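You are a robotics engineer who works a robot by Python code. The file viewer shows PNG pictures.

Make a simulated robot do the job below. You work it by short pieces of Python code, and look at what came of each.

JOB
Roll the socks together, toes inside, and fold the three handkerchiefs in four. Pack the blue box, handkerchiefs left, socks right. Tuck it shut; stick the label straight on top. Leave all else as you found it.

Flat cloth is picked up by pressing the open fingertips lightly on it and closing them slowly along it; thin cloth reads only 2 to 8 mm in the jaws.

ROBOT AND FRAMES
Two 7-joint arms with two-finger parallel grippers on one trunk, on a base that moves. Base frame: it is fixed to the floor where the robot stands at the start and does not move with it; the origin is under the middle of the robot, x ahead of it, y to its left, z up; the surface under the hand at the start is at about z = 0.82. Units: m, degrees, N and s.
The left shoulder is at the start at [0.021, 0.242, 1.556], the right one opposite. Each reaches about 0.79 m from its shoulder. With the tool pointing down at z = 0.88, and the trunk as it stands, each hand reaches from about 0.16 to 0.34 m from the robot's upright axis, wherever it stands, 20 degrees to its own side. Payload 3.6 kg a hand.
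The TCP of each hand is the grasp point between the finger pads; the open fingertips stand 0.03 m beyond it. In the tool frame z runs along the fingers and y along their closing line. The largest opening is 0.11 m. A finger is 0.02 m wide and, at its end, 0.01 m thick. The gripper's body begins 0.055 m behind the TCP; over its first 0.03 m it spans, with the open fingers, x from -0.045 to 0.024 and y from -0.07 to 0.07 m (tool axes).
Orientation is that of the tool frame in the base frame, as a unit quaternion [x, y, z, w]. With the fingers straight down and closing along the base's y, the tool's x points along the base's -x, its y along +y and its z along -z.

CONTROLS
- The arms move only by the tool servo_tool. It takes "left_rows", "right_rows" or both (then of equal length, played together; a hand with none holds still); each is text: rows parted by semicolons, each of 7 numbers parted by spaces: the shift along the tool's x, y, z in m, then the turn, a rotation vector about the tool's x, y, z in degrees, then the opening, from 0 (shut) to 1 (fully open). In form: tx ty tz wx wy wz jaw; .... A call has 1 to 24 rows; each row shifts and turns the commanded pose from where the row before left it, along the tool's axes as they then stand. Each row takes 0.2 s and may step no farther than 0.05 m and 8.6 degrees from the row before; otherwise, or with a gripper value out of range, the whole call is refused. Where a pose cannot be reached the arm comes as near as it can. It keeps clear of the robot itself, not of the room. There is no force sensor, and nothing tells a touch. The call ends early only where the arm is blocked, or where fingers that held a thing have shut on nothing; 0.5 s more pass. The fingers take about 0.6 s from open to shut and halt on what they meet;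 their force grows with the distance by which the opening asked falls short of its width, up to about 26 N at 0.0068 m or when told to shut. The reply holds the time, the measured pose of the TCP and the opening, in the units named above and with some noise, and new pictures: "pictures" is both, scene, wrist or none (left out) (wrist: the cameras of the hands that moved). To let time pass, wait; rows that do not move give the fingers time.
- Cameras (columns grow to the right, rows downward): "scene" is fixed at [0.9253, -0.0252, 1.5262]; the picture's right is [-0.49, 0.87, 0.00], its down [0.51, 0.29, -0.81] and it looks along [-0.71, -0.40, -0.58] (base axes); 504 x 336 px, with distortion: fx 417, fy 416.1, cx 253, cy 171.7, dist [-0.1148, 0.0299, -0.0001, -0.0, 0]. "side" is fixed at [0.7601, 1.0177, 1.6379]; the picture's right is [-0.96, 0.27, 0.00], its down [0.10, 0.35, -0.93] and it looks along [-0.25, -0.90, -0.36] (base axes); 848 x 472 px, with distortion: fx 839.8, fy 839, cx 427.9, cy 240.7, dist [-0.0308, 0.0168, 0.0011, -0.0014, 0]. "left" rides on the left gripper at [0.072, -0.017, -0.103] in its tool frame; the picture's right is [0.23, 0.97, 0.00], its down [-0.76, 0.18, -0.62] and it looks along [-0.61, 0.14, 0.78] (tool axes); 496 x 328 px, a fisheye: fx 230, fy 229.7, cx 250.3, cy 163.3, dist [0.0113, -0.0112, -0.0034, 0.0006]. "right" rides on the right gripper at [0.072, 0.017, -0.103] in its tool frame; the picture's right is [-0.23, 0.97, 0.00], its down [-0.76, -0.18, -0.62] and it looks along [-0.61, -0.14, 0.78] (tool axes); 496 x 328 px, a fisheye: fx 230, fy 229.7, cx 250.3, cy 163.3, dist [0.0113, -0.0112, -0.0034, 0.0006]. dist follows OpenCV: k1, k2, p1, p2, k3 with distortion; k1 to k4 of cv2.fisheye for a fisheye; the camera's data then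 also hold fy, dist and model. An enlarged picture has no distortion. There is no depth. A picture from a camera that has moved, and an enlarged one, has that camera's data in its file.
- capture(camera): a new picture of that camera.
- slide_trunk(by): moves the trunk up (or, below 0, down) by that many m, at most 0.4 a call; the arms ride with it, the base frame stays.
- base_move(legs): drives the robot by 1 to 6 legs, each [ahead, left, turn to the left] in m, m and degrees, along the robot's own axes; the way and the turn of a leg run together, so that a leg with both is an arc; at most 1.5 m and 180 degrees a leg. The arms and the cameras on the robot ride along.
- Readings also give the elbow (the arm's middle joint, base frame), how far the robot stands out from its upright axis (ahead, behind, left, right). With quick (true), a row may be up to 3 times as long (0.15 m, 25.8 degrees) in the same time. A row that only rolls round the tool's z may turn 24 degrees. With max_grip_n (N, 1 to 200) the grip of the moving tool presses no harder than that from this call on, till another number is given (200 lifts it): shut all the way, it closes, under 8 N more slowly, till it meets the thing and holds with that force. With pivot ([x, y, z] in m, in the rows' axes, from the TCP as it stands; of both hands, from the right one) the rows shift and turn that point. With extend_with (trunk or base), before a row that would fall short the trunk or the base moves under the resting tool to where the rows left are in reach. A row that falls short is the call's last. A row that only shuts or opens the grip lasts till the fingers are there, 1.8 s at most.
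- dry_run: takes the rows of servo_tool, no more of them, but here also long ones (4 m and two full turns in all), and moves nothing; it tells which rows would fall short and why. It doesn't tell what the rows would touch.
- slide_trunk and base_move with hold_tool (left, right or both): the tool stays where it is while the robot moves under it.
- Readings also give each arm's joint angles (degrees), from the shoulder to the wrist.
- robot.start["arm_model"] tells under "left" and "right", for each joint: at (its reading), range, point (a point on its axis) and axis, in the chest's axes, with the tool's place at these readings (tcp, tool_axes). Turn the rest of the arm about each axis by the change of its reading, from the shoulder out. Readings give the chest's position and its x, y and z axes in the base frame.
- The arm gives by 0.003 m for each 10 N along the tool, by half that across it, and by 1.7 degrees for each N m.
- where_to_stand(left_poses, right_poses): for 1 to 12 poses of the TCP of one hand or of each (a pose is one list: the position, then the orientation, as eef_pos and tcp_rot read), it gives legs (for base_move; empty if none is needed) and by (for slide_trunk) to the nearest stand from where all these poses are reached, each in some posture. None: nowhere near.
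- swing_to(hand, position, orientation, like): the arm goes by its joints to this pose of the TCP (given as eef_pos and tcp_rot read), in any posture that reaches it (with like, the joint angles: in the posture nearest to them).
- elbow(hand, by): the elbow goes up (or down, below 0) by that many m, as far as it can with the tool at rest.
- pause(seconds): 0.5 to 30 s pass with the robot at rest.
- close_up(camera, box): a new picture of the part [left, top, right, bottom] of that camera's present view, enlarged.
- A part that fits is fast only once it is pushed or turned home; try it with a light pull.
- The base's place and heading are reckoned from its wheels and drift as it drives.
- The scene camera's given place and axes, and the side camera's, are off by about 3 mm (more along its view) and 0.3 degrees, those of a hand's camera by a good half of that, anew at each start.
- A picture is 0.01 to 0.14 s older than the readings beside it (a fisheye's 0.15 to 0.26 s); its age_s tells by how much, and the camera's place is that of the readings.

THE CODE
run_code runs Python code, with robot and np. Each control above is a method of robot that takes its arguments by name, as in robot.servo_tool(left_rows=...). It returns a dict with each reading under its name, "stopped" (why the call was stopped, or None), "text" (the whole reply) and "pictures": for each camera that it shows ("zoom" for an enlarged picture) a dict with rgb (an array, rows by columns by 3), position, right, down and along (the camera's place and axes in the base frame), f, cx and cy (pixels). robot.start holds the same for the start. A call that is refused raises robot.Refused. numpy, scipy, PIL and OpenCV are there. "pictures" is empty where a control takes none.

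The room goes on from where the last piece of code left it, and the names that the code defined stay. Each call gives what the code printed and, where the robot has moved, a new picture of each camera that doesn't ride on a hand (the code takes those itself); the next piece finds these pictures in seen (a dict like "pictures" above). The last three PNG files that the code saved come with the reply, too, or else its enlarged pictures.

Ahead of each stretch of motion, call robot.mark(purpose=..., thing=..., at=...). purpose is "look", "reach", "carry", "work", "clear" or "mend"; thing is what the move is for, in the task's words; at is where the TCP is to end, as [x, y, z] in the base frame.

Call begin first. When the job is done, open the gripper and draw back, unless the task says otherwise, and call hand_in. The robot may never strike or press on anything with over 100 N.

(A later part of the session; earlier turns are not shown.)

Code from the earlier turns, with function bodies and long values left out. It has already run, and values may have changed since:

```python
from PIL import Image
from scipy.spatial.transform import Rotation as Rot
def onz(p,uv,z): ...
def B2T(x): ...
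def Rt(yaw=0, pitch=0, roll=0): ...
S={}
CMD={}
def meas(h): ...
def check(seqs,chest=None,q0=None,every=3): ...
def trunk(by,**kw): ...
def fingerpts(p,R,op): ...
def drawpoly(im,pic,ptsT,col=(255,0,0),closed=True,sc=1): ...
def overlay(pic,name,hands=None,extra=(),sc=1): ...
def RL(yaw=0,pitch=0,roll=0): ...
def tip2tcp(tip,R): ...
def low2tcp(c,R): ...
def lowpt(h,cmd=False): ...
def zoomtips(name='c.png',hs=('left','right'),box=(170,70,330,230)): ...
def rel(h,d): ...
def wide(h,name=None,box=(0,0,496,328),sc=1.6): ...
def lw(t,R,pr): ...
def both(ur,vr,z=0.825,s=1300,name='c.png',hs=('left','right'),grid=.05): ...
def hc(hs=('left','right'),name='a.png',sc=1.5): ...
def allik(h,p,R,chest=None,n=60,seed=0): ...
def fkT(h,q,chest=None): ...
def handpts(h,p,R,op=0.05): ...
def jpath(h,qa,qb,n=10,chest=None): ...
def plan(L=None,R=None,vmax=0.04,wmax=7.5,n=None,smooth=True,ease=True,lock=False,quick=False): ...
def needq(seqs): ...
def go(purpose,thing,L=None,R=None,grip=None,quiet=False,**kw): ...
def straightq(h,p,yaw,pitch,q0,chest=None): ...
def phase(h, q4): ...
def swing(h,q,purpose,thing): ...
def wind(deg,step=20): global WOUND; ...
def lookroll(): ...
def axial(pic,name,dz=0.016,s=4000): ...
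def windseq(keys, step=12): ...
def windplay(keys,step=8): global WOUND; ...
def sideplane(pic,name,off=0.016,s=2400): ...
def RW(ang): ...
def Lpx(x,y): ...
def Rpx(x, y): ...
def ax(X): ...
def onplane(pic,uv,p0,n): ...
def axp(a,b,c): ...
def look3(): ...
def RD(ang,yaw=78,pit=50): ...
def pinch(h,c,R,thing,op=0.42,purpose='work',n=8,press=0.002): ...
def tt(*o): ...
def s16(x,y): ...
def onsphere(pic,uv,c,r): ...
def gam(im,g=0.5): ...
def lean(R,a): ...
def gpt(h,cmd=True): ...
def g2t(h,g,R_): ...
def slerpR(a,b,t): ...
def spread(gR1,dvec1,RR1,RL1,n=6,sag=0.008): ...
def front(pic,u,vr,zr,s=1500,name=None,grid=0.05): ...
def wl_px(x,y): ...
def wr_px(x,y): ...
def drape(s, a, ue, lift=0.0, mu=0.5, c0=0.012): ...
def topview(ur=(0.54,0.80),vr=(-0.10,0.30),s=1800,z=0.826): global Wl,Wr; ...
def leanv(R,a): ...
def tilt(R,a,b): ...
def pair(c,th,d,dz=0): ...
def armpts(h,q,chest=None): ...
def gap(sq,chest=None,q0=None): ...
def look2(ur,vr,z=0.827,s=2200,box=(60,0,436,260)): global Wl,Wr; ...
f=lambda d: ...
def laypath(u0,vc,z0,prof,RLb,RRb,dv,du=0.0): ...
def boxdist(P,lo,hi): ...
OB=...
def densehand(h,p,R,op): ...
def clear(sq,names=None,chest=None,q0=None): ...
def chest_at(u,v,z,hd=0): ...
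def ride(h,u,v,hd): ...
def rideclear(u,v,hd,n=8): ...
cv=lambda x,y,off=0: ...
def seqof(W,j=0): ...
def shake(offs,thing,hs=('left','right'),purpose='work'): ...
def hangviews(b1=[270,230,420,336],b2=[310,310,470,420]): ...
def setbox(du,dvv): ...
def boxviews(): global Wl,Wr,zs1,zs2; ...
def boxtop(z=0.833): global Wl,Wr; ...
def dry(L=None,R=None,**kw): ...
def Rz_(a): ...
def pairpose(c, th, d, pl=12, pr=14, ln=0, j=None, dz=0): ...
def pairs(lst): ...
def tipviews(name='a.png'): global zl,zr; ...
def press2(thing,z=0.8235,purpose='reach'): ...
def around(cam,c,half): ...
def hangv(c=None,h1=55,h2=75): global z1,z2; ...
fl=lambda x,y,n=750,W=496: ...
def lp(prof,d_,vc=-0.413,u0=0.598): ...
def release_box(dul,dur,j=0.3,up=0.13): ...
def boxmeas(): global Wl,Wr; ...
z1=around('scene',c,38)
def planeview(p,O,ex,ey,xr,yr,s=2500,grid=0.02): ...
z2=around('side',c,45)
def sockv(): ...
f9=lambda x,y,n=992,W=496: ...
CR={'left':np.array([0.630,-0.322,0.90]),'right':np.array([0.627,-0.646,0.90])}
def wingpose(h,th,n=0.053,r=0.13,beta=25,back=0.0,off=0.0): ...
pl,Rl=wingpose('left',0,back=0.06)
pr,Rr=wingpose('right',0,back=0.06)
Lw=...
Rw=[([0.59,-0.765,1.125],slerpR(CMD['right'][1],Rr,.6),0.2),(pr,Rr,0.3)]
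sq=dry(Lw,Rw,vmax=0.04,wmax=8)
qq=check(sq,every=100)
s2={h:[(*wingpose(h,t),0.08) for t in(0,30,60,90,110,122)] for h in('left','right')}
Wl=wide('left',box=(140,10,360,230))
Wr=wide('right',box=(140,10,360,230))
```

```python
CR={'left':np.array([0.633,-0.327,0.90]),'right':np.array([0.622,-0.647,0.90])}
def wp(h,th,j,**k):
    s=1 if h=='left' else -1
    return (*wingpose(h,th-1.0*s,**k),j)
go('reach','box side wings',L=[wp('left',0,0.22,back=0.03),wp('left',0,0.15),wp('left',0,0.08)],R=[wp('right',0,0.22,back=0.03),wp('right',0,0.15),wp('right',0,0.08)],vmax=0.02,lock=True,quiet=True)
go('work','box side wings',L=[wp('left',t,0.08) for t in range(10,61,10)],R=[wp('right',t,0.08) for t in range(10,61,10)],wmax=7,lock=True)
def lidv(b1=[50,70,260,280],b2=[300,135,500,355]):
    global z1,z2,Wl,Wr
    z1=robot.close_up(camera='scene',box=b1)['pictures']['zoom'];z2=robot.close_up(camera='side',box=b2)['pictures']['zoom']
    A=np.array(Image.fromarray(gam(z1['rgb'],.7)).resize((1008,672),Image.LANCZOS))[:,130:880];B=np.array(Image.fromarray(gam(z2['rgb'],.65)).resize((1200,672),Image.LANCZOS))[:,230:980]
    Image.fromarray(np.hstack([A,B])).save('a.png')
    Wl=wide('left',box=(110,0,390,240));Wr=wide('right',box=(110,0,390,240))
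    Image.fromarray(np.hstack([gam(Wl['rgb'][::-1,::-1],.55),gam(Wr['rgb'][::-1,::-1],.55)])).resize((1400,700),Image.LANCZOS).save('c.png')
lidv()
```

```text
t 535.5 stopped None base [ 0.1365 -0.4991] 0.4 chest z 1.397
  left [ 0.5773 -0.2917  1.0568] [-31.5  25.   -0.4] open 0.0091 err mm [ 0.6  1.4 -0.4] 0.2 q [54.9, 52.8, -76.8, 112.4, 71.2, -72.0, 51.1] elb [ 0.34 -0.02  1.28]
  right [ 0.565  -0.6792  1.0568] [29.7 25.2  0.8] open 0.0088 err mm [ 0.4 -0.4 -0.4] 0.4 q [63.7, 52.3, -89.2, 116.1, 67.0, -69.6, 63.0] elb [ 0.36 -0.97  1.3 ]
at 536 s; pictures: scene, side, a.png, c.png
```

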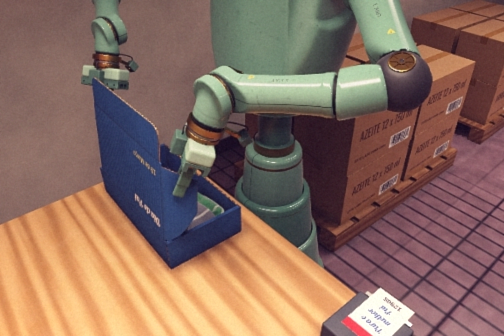

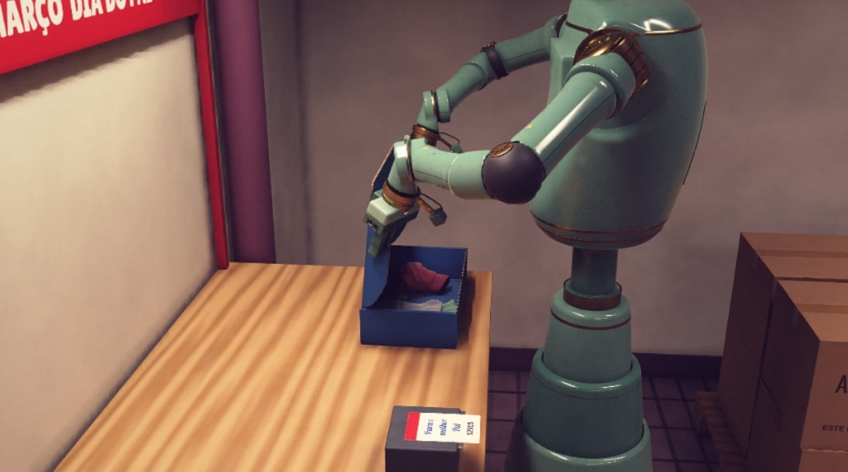

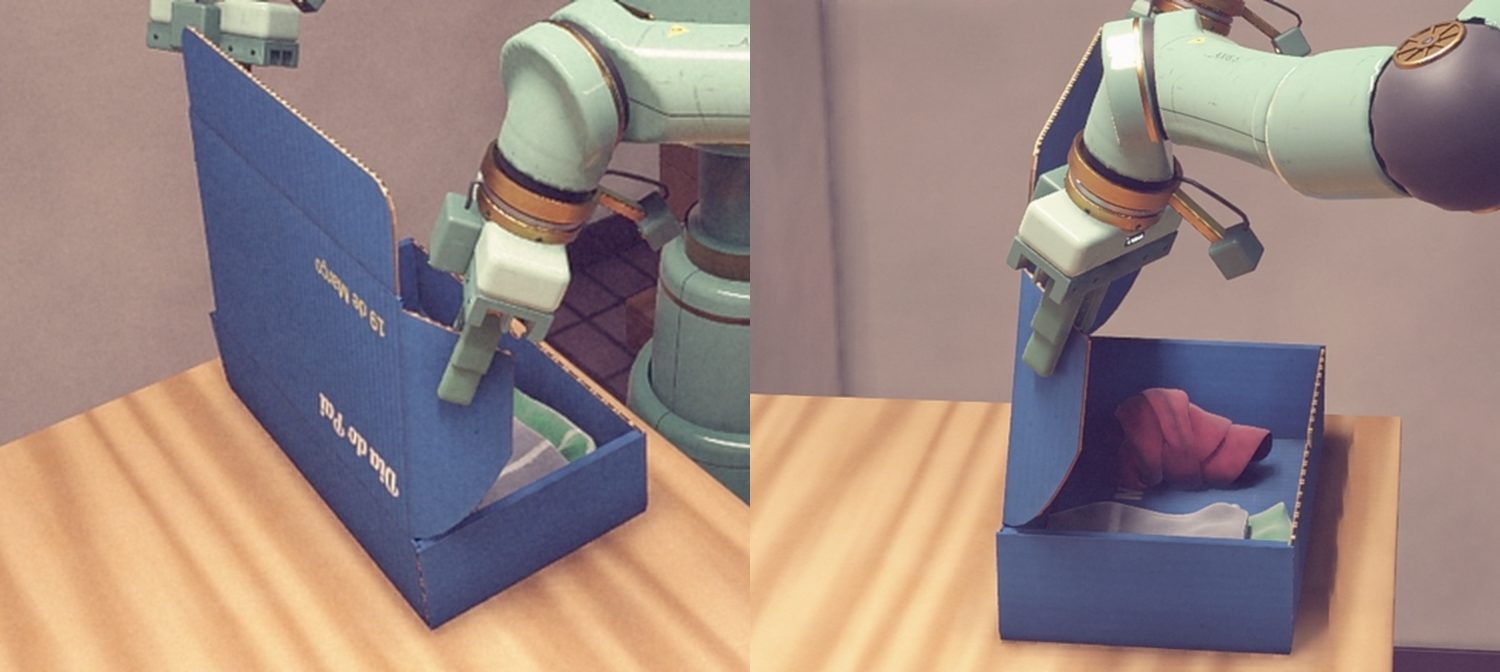

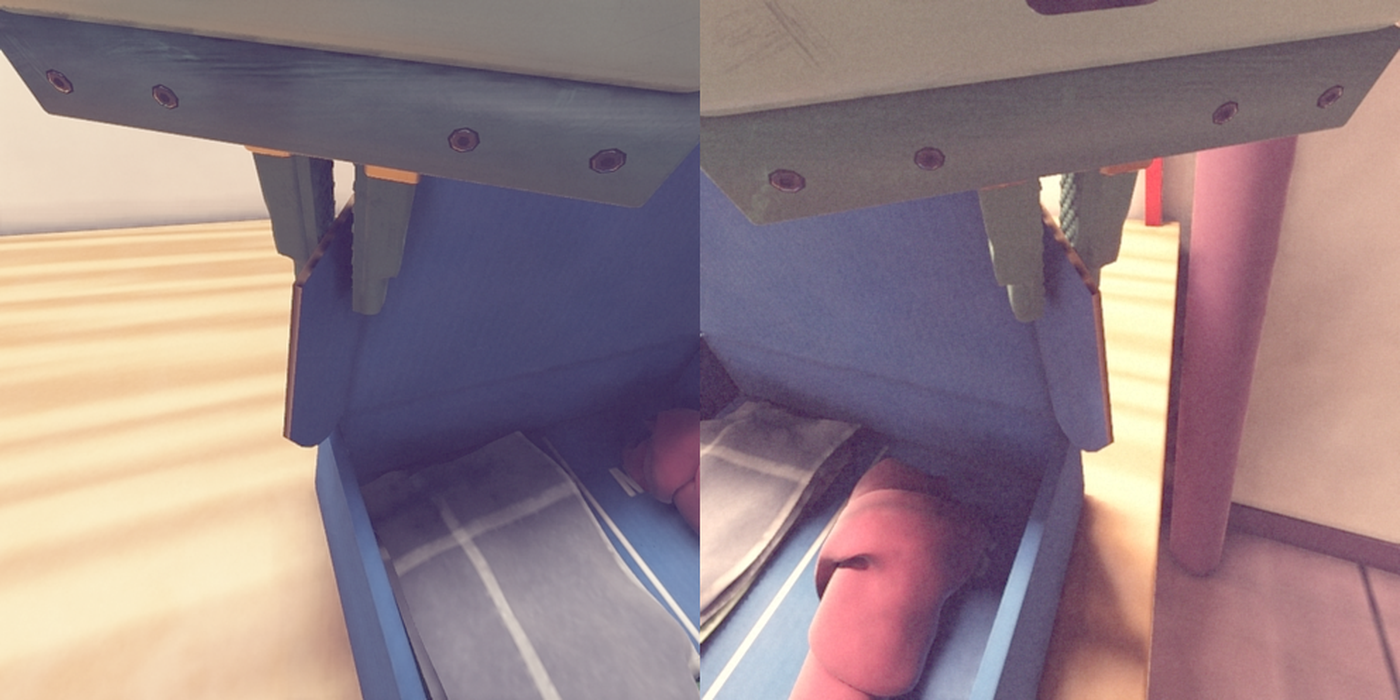

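```python
go('work','box side wings',L=[wp('left',60,0.0)],R=[wp('right',60,0.0)],n=1,grip=6,quiet=True)
go('work','box side wings',L=[wp('left',t,0.0) for t in range(70,101,10)],R=[wp('right',t,0.0) for t in range(70,101,10)],wmax=7,lock=True)
lidv()
```

```text
t 538.7 stopped None base [ 0.1364 -0.4991] 0.4 chest z 1.397
  left [ 0.5696 -0.3321  1.0566] [11.3 25.3  1.9] open 0.006 err mm [ 1.5  5.2 -0.6] 1.1 q [53.4, 38.0, -77.1, 113.5, 67.1, -106.4, 114.9] elb [ 0.37 -0.08  1.24]
  right [ 0.5587 -0.6372  1.0569] [-13.5  25.1  -1.9] open 0.0066 err mm [ 1.2 -2.8 -0.3] 1.1 q [61.6, 35.9, -88.0, 114.5, 70.1, -106.2, 126.3] elb [ 0.4  -0.9   1.26]
at 539 s; pictures: scene, side, a.png, c.png
```

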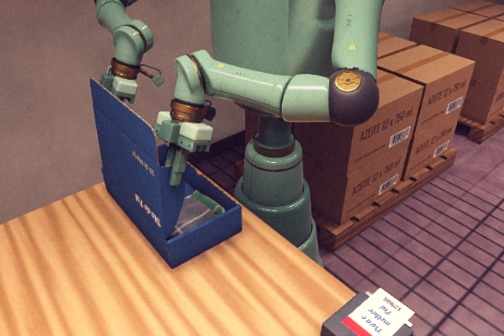

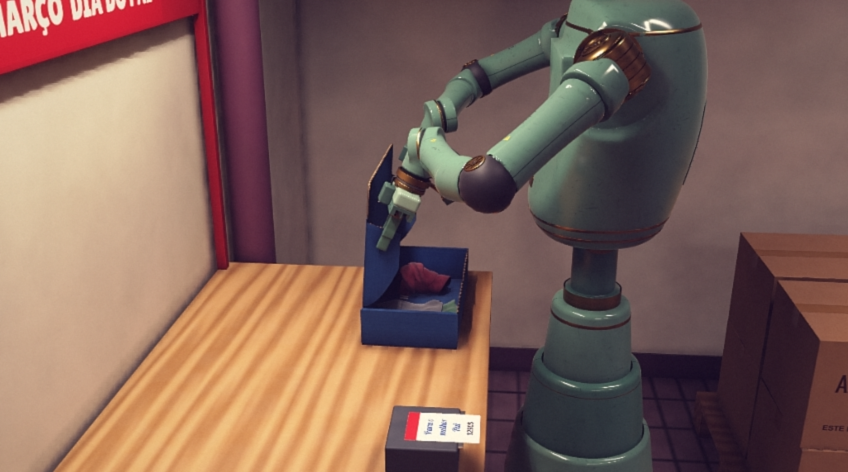

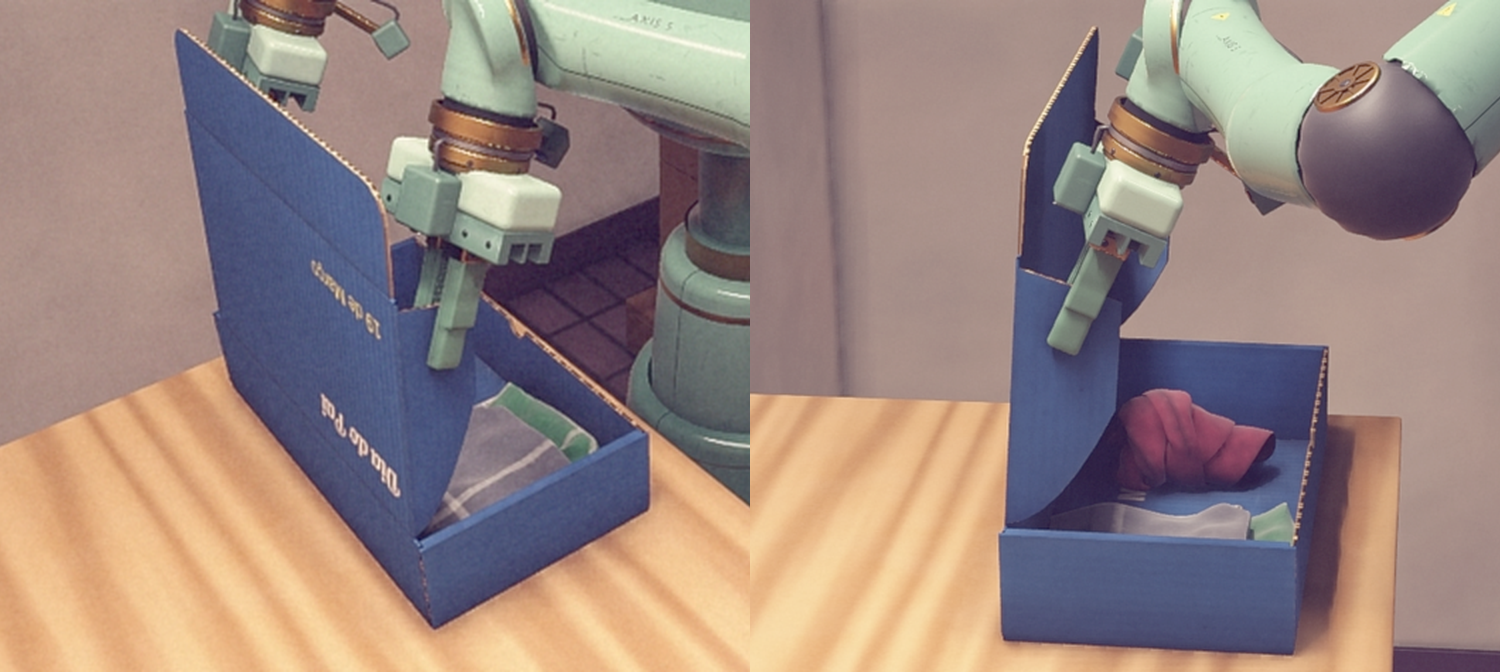

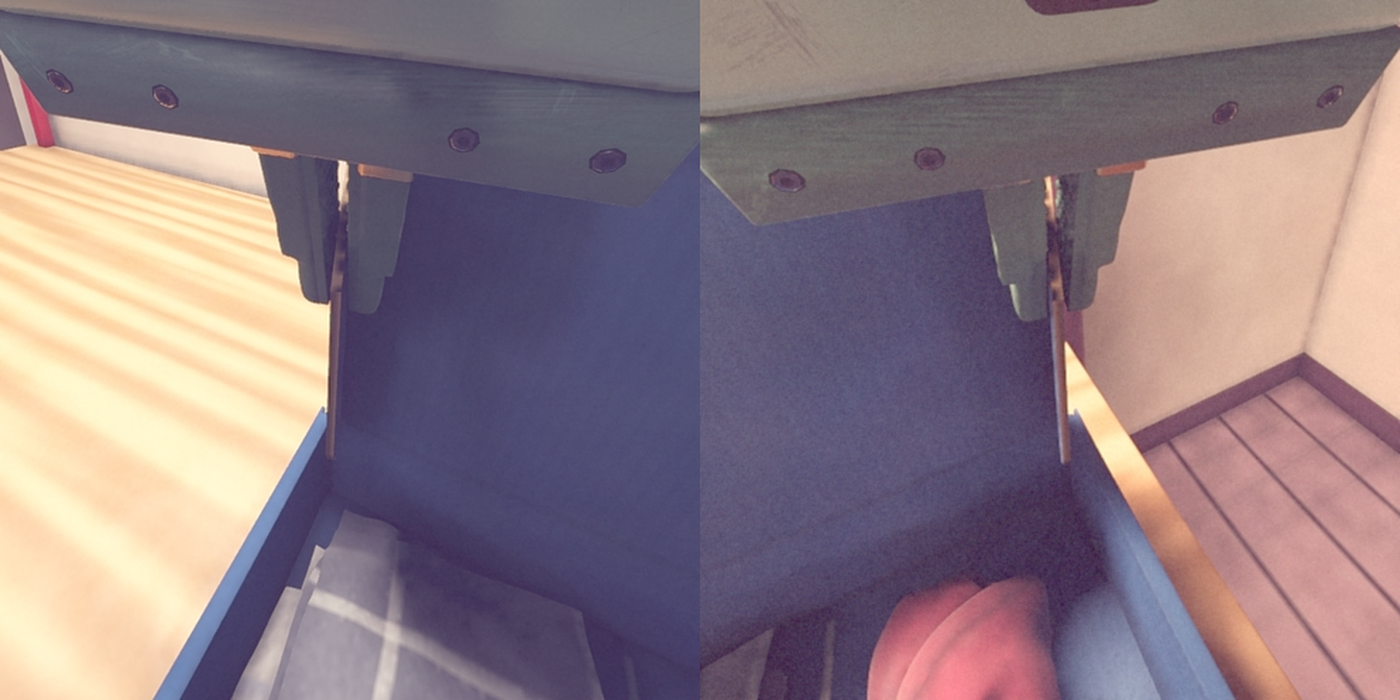

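```python
CR={'left':np.array([0.622,-0.3225,0.90]),'right':np.array([0.611,-0.6505,0.90])}
Lw=[wp('left',t,0.0,n=0.042) for t in(104,112,120)];Rw=[wp('right',t,0.0,n=0.042) for t in(104,112,120)]
print(Lw[0][0],CMD['left'][0],Rw[0][0],CMD['right'][0]);gap(plan(L=Lw,R=Rw,lock=True))
go('work','box side wings',L=Lw,R=Rw,wmax=6,lock=True)
lidv()
```

```text
[ 0.5687 -0.3348  1.0572] [ 0.5681 -0.3373  1.0572] [ 0.5582 -0.6363  1.0572] [ 0.5575 -0.6345  1.0572]
gaps arm-arm, arm-hand, hand-hand [0.093 0.102 0.064] [4 4 4]
t 540.2 stopped None base [ 0.1364 -0.4991] 0.4 chest z 1.3961
  left [ 0.5752 -0.3449  1.0567] [29.9 25.3  0.5] open 0.0056 err mm [ 1.1  4.2 -0.5] 0.6 q [54.0, 30.5, -76.3, 107.8, 74.4, -121.2, 140.6] elb [ 0.39 -0.12  1.23]
  right [ 0.5657 -0.6249  1.0568] [-32.2  25.4  -0.7] open 0.0058 err mm [ 1.6 -2.6 -0.4] 0.8 q [63.5, 28.6, -88.7, 108.0, 79.3, -118.1, 151.3] elb [ 0.42 -0.86  1.26]
at 540 s; pictures: scene, side, a.png, c.png
```

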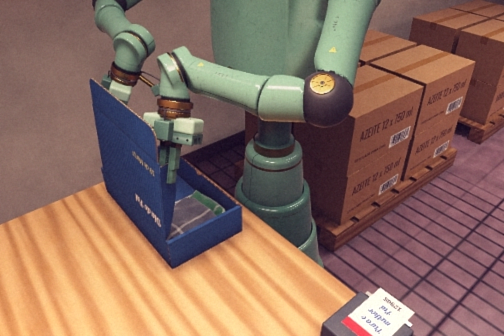

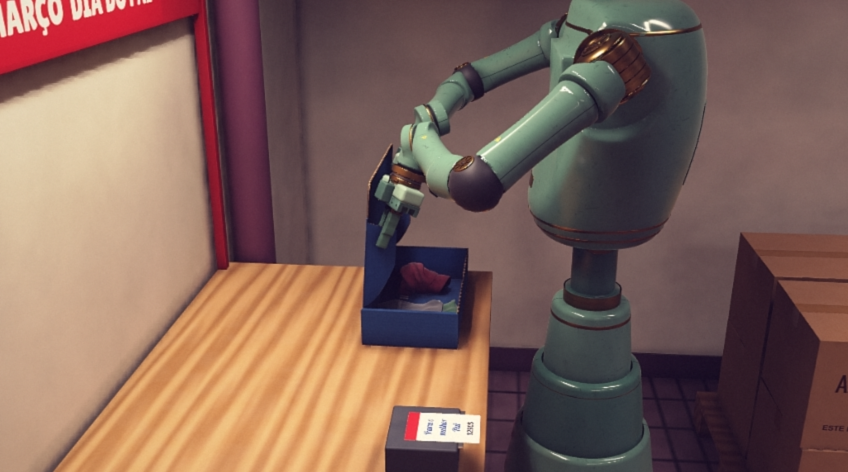

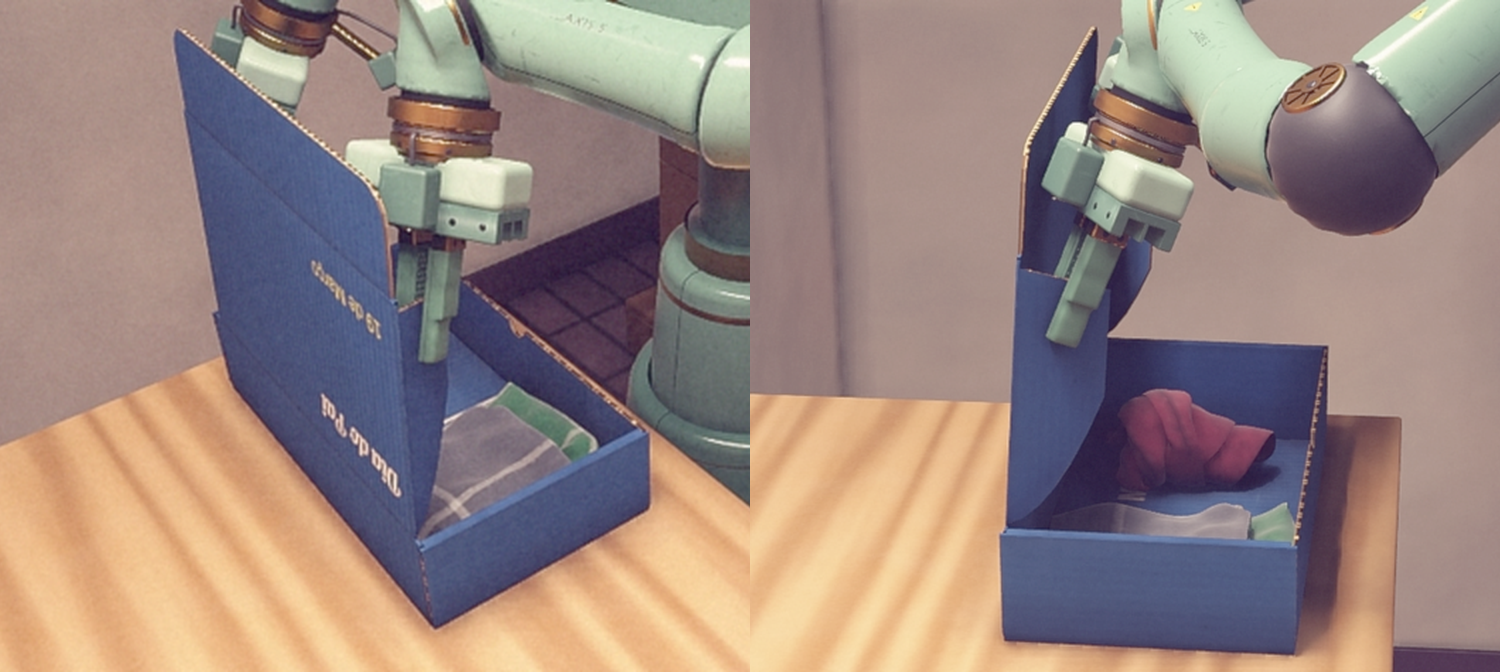

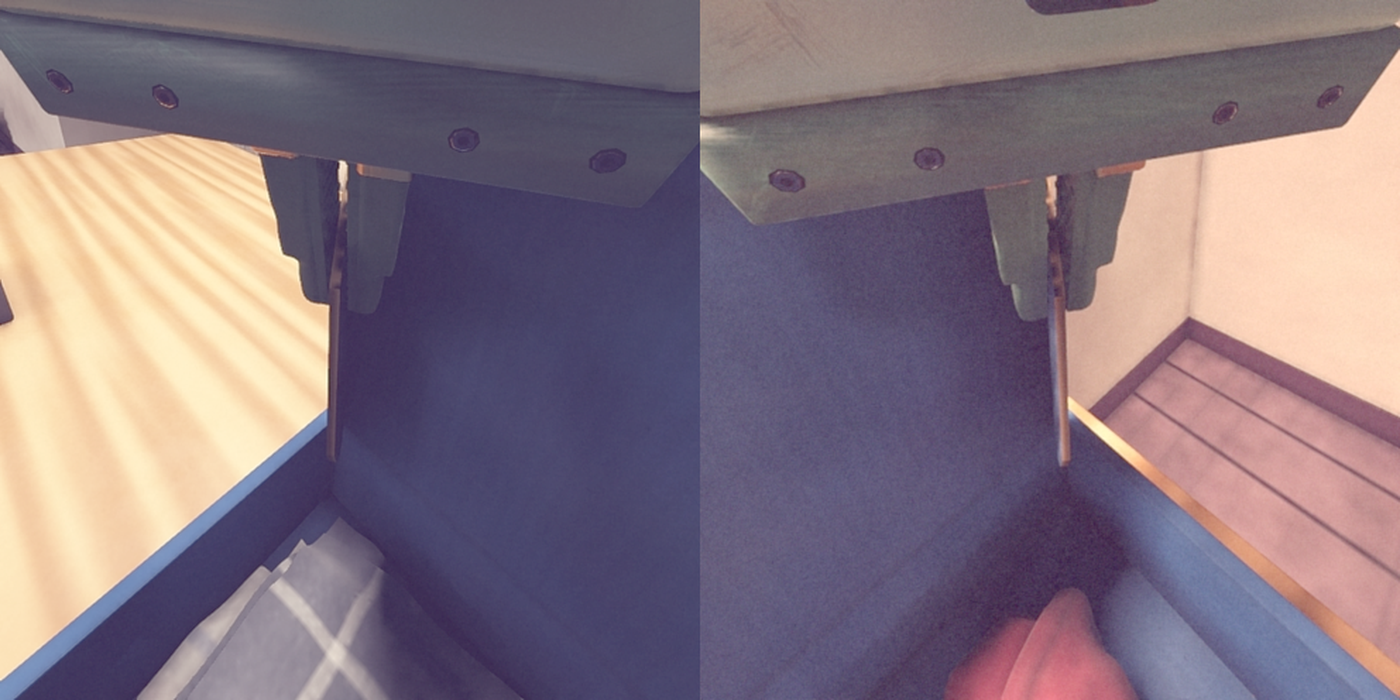

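```python
go('work','box side wings',L=[wp('left',114,0.15,n=0.042),wp('left',100,0.27,n=0.044)],R=[wp('right',114,0.15,n=0.042),wp('right',100,0.27,n=0.044)],wmax=5,lock=True)
lidv()
```

```text
t 542.0 stopped None base [ 0.1365 -0.4991] 0.4 chest z 1.3972
  left [ 0.5664 -0.3307  1.0572] [ 8.3 25.  -0.5] open 0.0284 err mm [0.4 0.6 0. ] 0.4 q [53.3, 39.3, -77.2, 114.6, 66.8, -104.3, 113.6] elb [ 0.37 -0.08  1.24]
  right [ 0.5555 -0.6384  1.0573] [-11.1  25.2  -0.2] open 0.0283 err mm [0.1 1.3 0.1] 0.2 q [61.7, 36.9, -88.5, 115.7, 69.2, -104.7, 125.6] elb [ 0.4  -0.9   1.26]
at 542 s; pictures: scene, side, a.png, c.png
```

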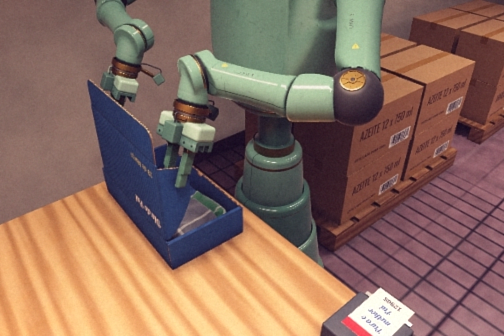

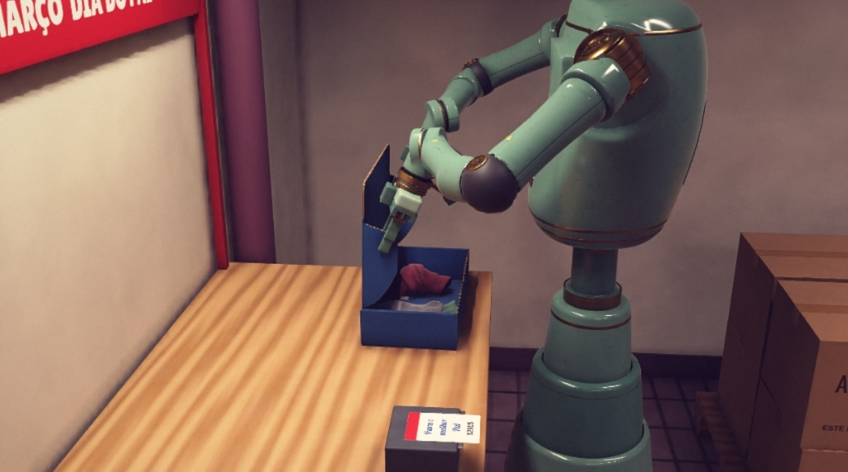

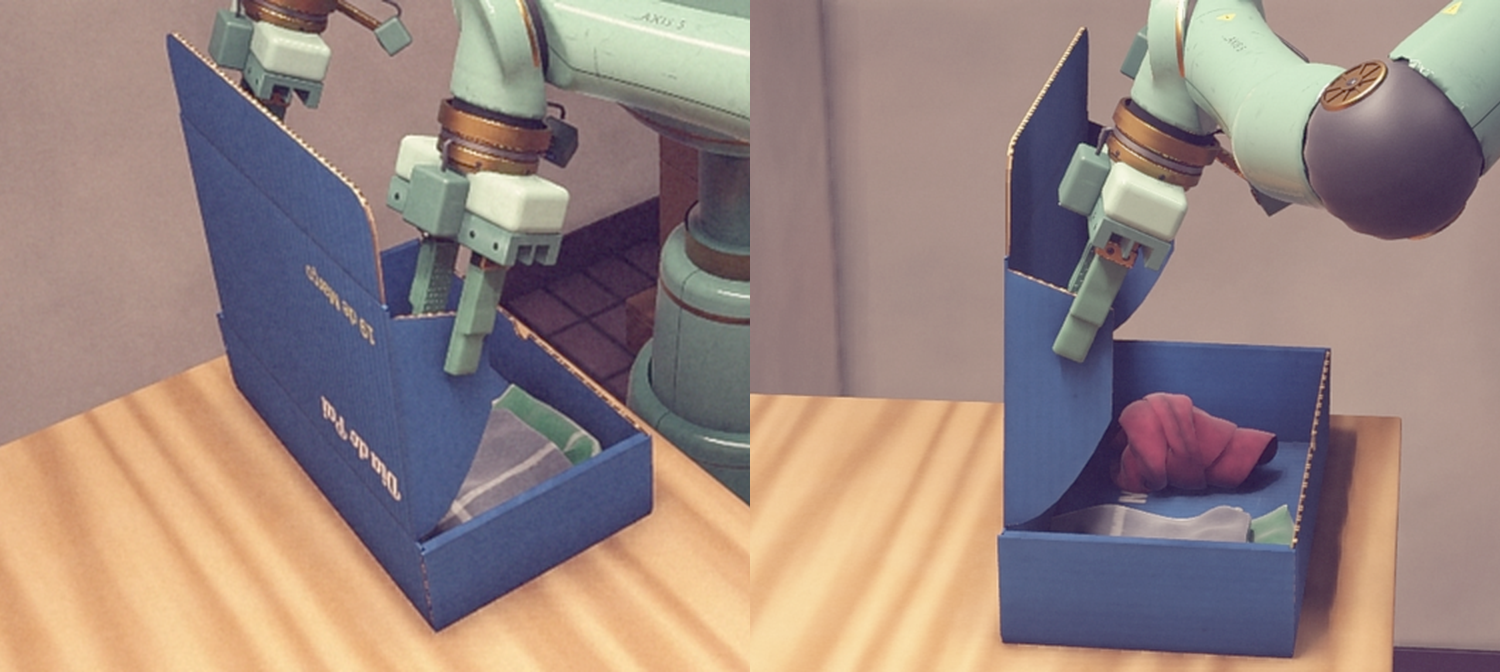

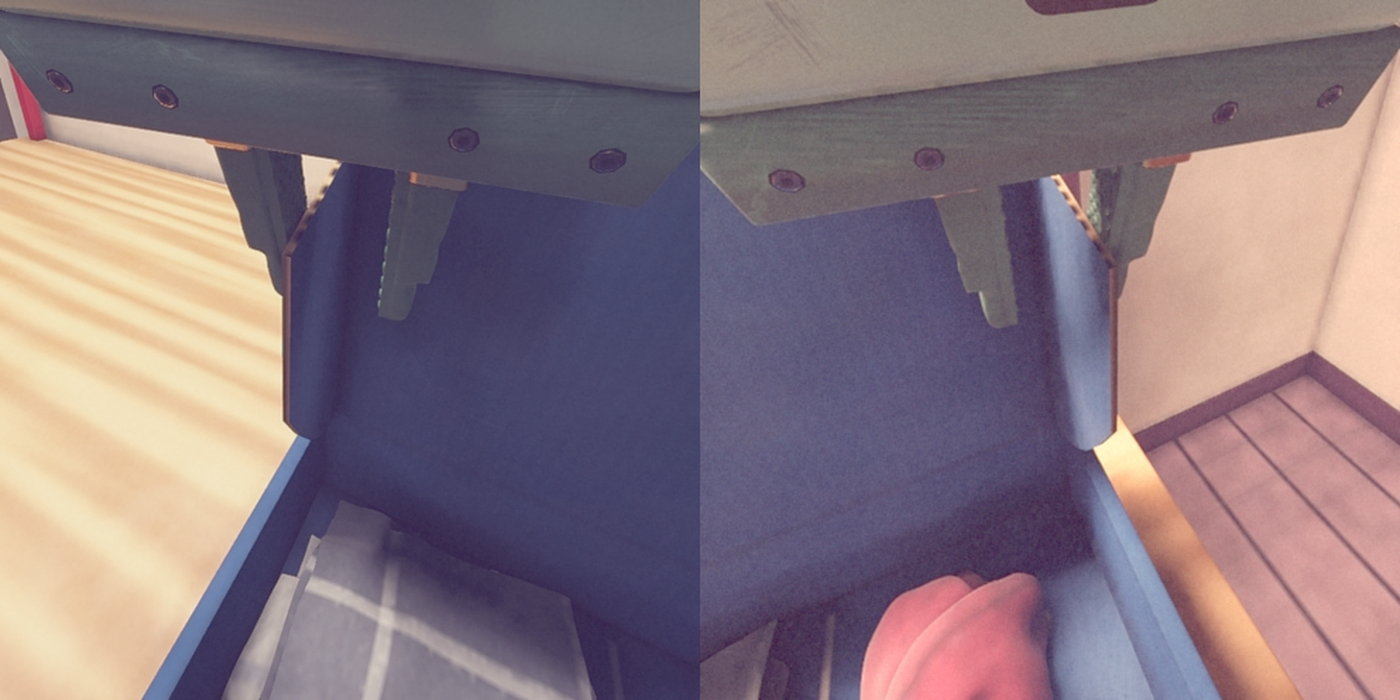

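```python
go('work','box side wings',L=[(None,None,0.62)],R=[(None,None,0.62)],n=3,ease=False)
lidv()
```

```text
t 543.4 stopped None base [ 0.1365 -0.4991] 0.4 chest z 1.3972
  left [ 0.5666 -0.3309  1.0567] [ 8.6 25.  -0.3] open 0.0678 err mm [ 0.6  0.5 -0.5] 0.2 q [53.3, 39.2, -77.2, 114.4, 66.7, -104.4, 113.6] elb [ 0.37 -0.08  1.24]
  right [ 0.5554 -0.6386  1.0572] [-11.3  25.1  -0.3] open 0.0685 err mm [0.1 1.  0. ] 0.1 q [61.7, 36.9, -88.4, 115.6, 69.3, -104.7, 125.6] elb [ 0.4  -0.9   1.26]
at 544 s; pictures: scene, side, a.png, c.png
```

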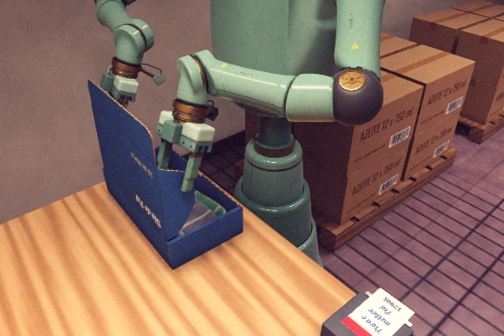

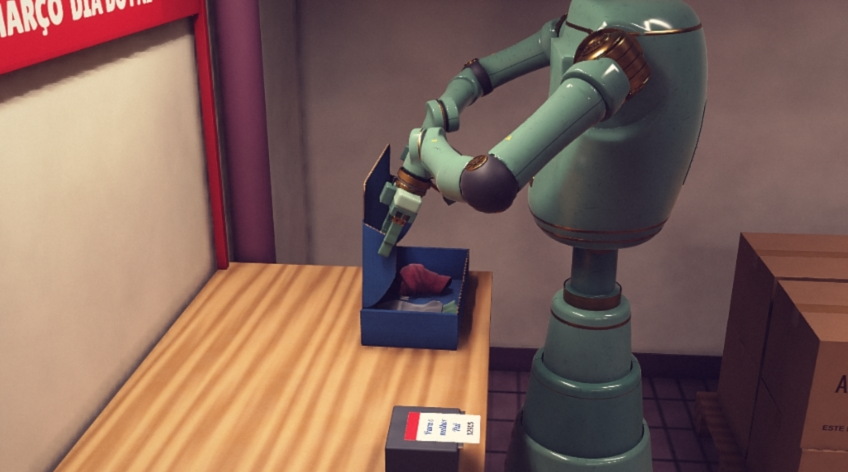

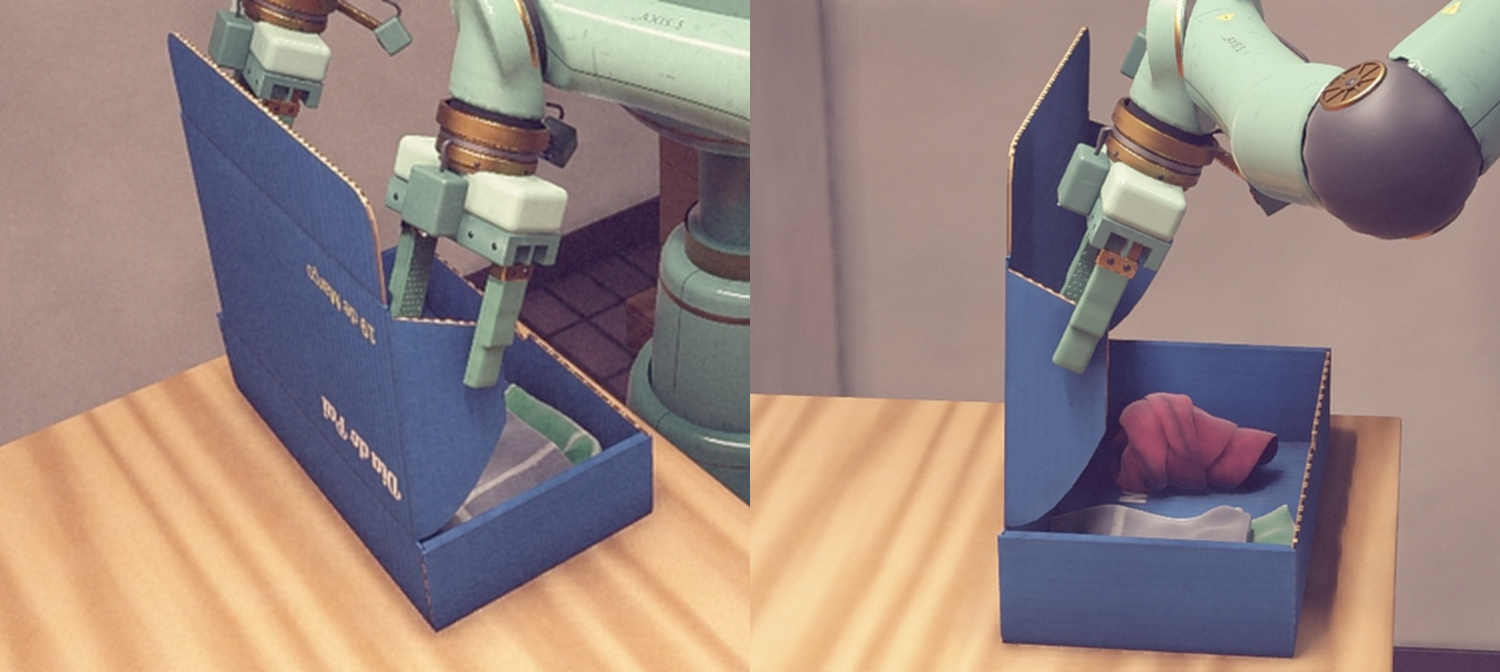

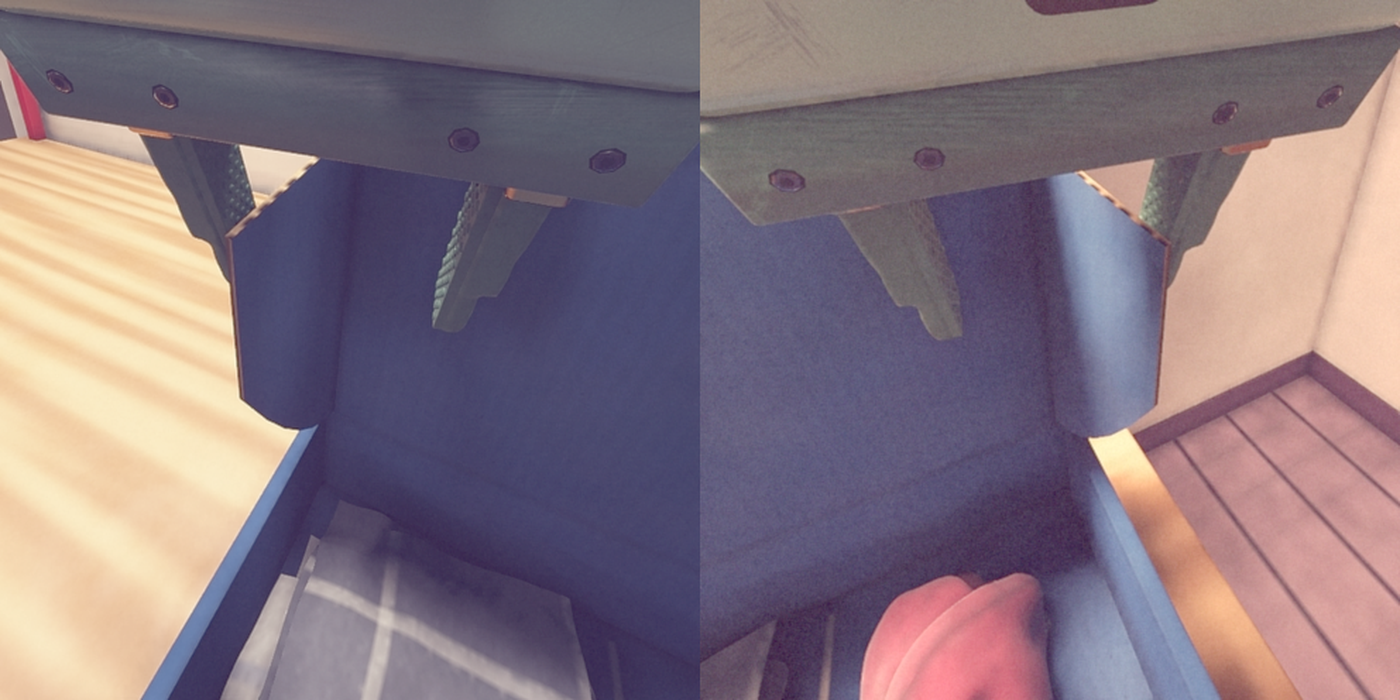

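```python
for h,W,pts in[('left',Wl,[((228,237),1.057),((241,398),0.98),((333,408),0.905)]),('right',Wr,[((469,243),1.057),((457,402),0.98),((362,415),0.905)])]:
    p,R_=meas(h)
    for a,z in pts:
        X=B2T(onz(W,f9(*a,n=700),z));print(h,X,'tool',R_.T@(X-p))
    s=1 if h=='left' else -1
    op=S[h+'_opening']
    for x,zz in[(-0.01,0.03),(0.01,0.03),(0.01,0.005)]:
        y=op/2*np.sign((R_[:,1]*[0,s,0]).sum());print('  pad',p+R_@np.array([x,y,zz]))
z1=robot.close_up(camera='scene',box=[150,140,220,210])['pictures']['zoom'];Image.fromarray(gam(z1['rgb'],.6)).resize((1008,672),Image.LANCZOS).save('a.png')
```

```text
left [ 0.5512 -0.2972  1.057 ] tool [ 0.009   0.0356 -0.0046]
left [ 0.5552 -0.297   0.98  ] tool [0.0379 0.0354 0.0669]
left [ 0.6229 -0.3158  0.905 ] tool [0.0115 0.0066 0.162 ]
  pad [ 0.5829 -0.2941  1.0337]
  pad [ 0.565  -0.2969  1.0252]
  pad [ 0.5546 -0.2984  1.0479]
right [ 0.5345 -0.67    1.057 ] tool [ 0.0133 -0.0348 -0.0059]
right [ 0.5393 -0.6721  0.98  ] tool [ 0.0413 -0.0357  0.066 ]
right [ 0.6055 -0.654   0.905 ] tool [ 0.0173 -0.0052  0.1599]
  pad [ 0.5702 -0.6765  1.0343]
  pad [ 0.5525 -0.673   1.0259]
  pad [ 0.5421 -0.671   1.0485]
at 544 s; pictures: a.png
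```

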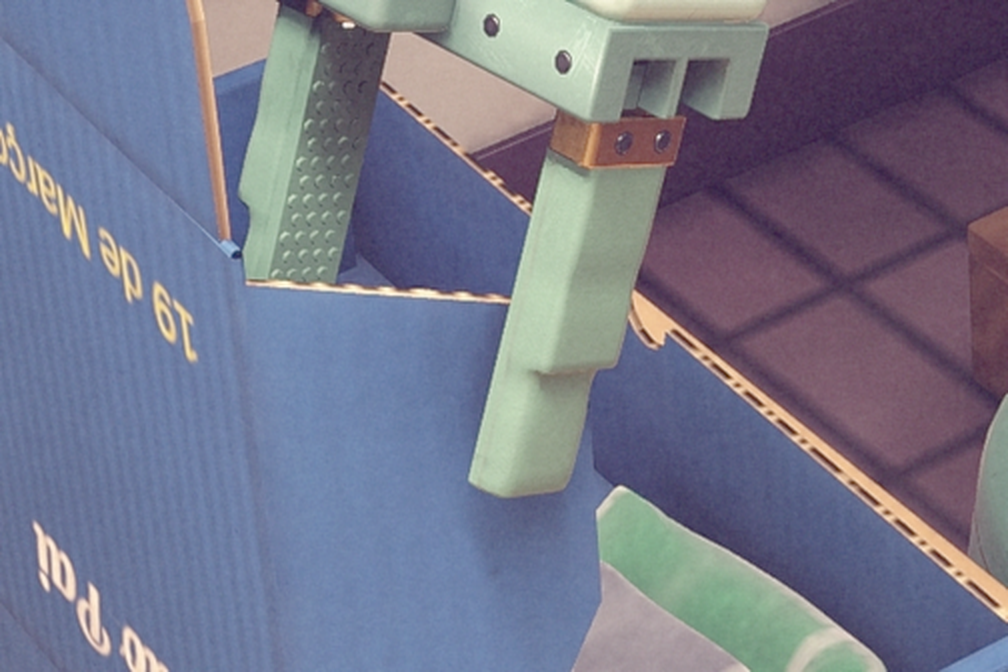

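```python
YAW=-1.7
CR={'left':np.array([0.622,-0.319,0.899]),'right':np.array([0.607,-0.653,0.899])}
def Ry_(a): return Rot.from_euler('y',a,degrees=True).as_matrix()
def wq(h,th,phi,j,n=0.056,r=0.131,beta=9,back=0.0,dn=0.0):
    s=1 if h=='left' else -1
    M=Rz_(YAW)@Ry_(-phi);Rz=Rz_(s*th);R_=M@Rz@Rt(-90*s,beta)
    tip=CR[h]+M@(Rz@np.array([0,s*n,0])+[-dn,0,r])
    return tip-R_[:,2]*(0.03+back),R_,j
Lw=[wq('left',97,0,0.2),wq('left',97,0,0)]+[wq('left',97,f,0) for f in(10,20,30,41)]
Rw=[wq('right',97,0,0.2),wq('right',97,0,0)]+[wq('right',97,f,0) for f in(10,20,30,41)]
sq=dry(Lw,Rw,lock=True);qq=check(sq,every=100);gap(sq)
L_=0.19
def flappose(phi,psi,j,s=0.05,ov=0.016,out=0.0,cam=1,al=0):
    # right hand from the side on the flap's right end
    M=Rz_(YAW)@Ry_(-phi);Mf=M@Ry_(-psi)
    e=Mf@np.array([0,0,1.]);ax=Mf@np.array([0,1.,0])
    tip=CR['right']+M@np.array([0,0,L_])+e*s+ax*(0.004+ov-out)
    z=ax*np.cos(np.radians(al))-e*np.sin(np.radians(al));x=cam*(e*np.cos(np.radians(al))+ax*np.sin(np.radians(al)));R_=np.c_[x,np.cross(z,x),z]
    return tip-0.03*z,R_,j
for cam in(1,-1):
    print('cam',cam)
    for ph,ps in[(41,0),(55,60),(66,103),(72,103)]:
        p,R_,j=flappose(ph,ps,0,cam=cam);sol=allik('right',p,R_,n=25)
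        sol=sorted(sol,key=lambda s_:np.abs(s_[0]-qq['right']).sum())
        print(ph,ps,p.round(3),[np.round(s_[0]).astype(int).tolist() for s_ in sol[:2]])
```

```text
every row is in reach
left 0 [ 0.566 -0.331  1.057] [  53.   39.  -77.  114.   67. -105.  114.] 0.0001 [ 0.37 -0.08  1.24]
left 9 [ 0.471 -0.322  0.981] [ 30.  46. -90. 122.   5. -91. 128.] 0.0 [ 0.28 -0.05  1.19]
left worst 0.0001
right 0 [ 0.555 -0.64   1.057] [  62.   37.  -88.  116.   69. -104.  125.] 0.0001 [ 0.4  -0.9   1.27]
right 9 [ 0.456 -0.641  0.981] [  40.   39. -104.  122.   15. -108.  146.] 0.0 [ 0.33 -0.91  1.19]
right worst 0.0001
gaps arm-arm, arm-hand, hand-hand [0.181 0.171 0.148] [0 0 0]
cam 1
41 0 [ 0.449 -0.658  1.08 ] [[62, 60, -117, 99, 1, 63, 149], [63, 60, -117, 99, 2, 63, 148]]
55 60 [ 0.406 -0.657  0.987] [[40, 53, -104, 84, -7, 69, 67], [50, 50, -120, 84, 4, 72, 58]]
66 103 [ 0.424 -0.658  0.927] [[38, 41, -107, 62, -8, 82, 7], [35, 41, -101, 62, -13, 82, 10]]
72 103 [ 0.422 -0.658  0.908] [[35, 37, -105, 55, -11, 87, 0], [32, 38, -97, 55, -17, 86, 3]]
cam -1
41 0 [ 0.449 -0.658  1.08 ] [[81, 51, -145, 99, -122, -72, 170], [81, 51, -145, 99, -122, -72, 170]]
55 60 [ 0.406 -0.657  0.987] [[44, 52, -110, 84, -144, -70, 103], [54, 49, -127, 84, -131, -74, 96]]
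66 103 [ 0.424 -0.658  0.927] [[40, 40, -112, 62, -136, -83, 53], [52, 33, -140, 62, 16, 92, 170]]
72 103 [ 0.422 -0.658  0.908] [[46, 32, -131, 55, 9, 93, 168], [47, 31, -137, 55, 13, 95, 165]]
at 544 s; pictures: scene, side
```

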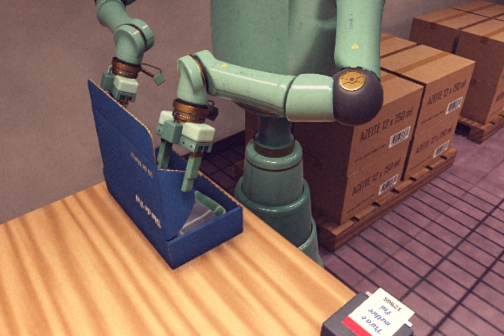

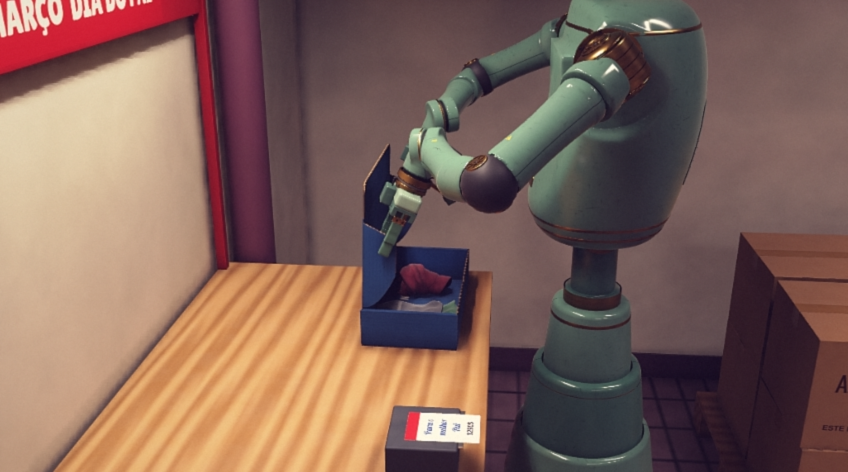

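```python
for a in[(420,415),(565,698)]: print('table edge',B2T(onz(Wr,f9(*a,n=700),0.824)))
go('work','box side wings',L=[wq('left',97,0,0.14)],R=[wq('right',97,0,0.14)],n=4,quiet=True)
go('work','box side wings',L=[wq('left',97,0,0)],R=[wq('right',97,0,0)],n=1,grip=6)
go('work','box lid',L=[wq('left',97,f,0) for f in(8,16,24)],R=[wq('right',97,f,0) for f in(8,16,24)],wmax=5,vmax=0.02,lock=True)
lidv()
```

```text
table edge [ 0.6419 -0.7172  0.824 ]
table edge [ 0.4814 -0.6966  0.824 ]
t 548.2 stopped None base [ 0.1365 -0.4991] 0.4 chest z 1.3972
  left [ 0.5618 -0.3242  1.0599] [ 3.8  8.9 -1.5] open 0.0025 err mm [0.2 0.4 0.3] 0.2 q [57.5, 39.0, -74.9, 107.2, 88.4, -105.6, 103.0] elb [ 0.38 -0.08  1.26]
  right [ 0.5471 -0.6426  1.0598] [-8.3  9.   0.3] open 0.0026 err mm [0.1 1.2 0.2] 0.1 q [64.4, 37.7, -85.1, 109.9, 88.8, -102.1, 113.4] elb [ 0.4  -0.9   1.28]
t 550.5 stopped None base [ 0.1365 -0.4991] 0.4 chest z 1.3972
  left [ 0.5013 -0.3221  1.0223] [-0.3 33.3 -5.5] open 0.0029 err mm [-0.2  0.7  1.1] 0.5 q [40.8, 46.6, -81.1, 126.1, 41.9, -96.3, 115.9] elb [ 0.32 -0.05  1.22]
  right [ 0.4871 -0.6417  1.0218] [-3.4 33.2  5.2] open 0.0029 err mm [0.1 0.3 0.6] 0.4 q [50.6, 41.2, -94.5, 126.7, 46.4, -105.1, 133.7] elb [ 0.36 -0.92  1.23]
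at 551 s; pictures: scene, side, a.png, c.png
```

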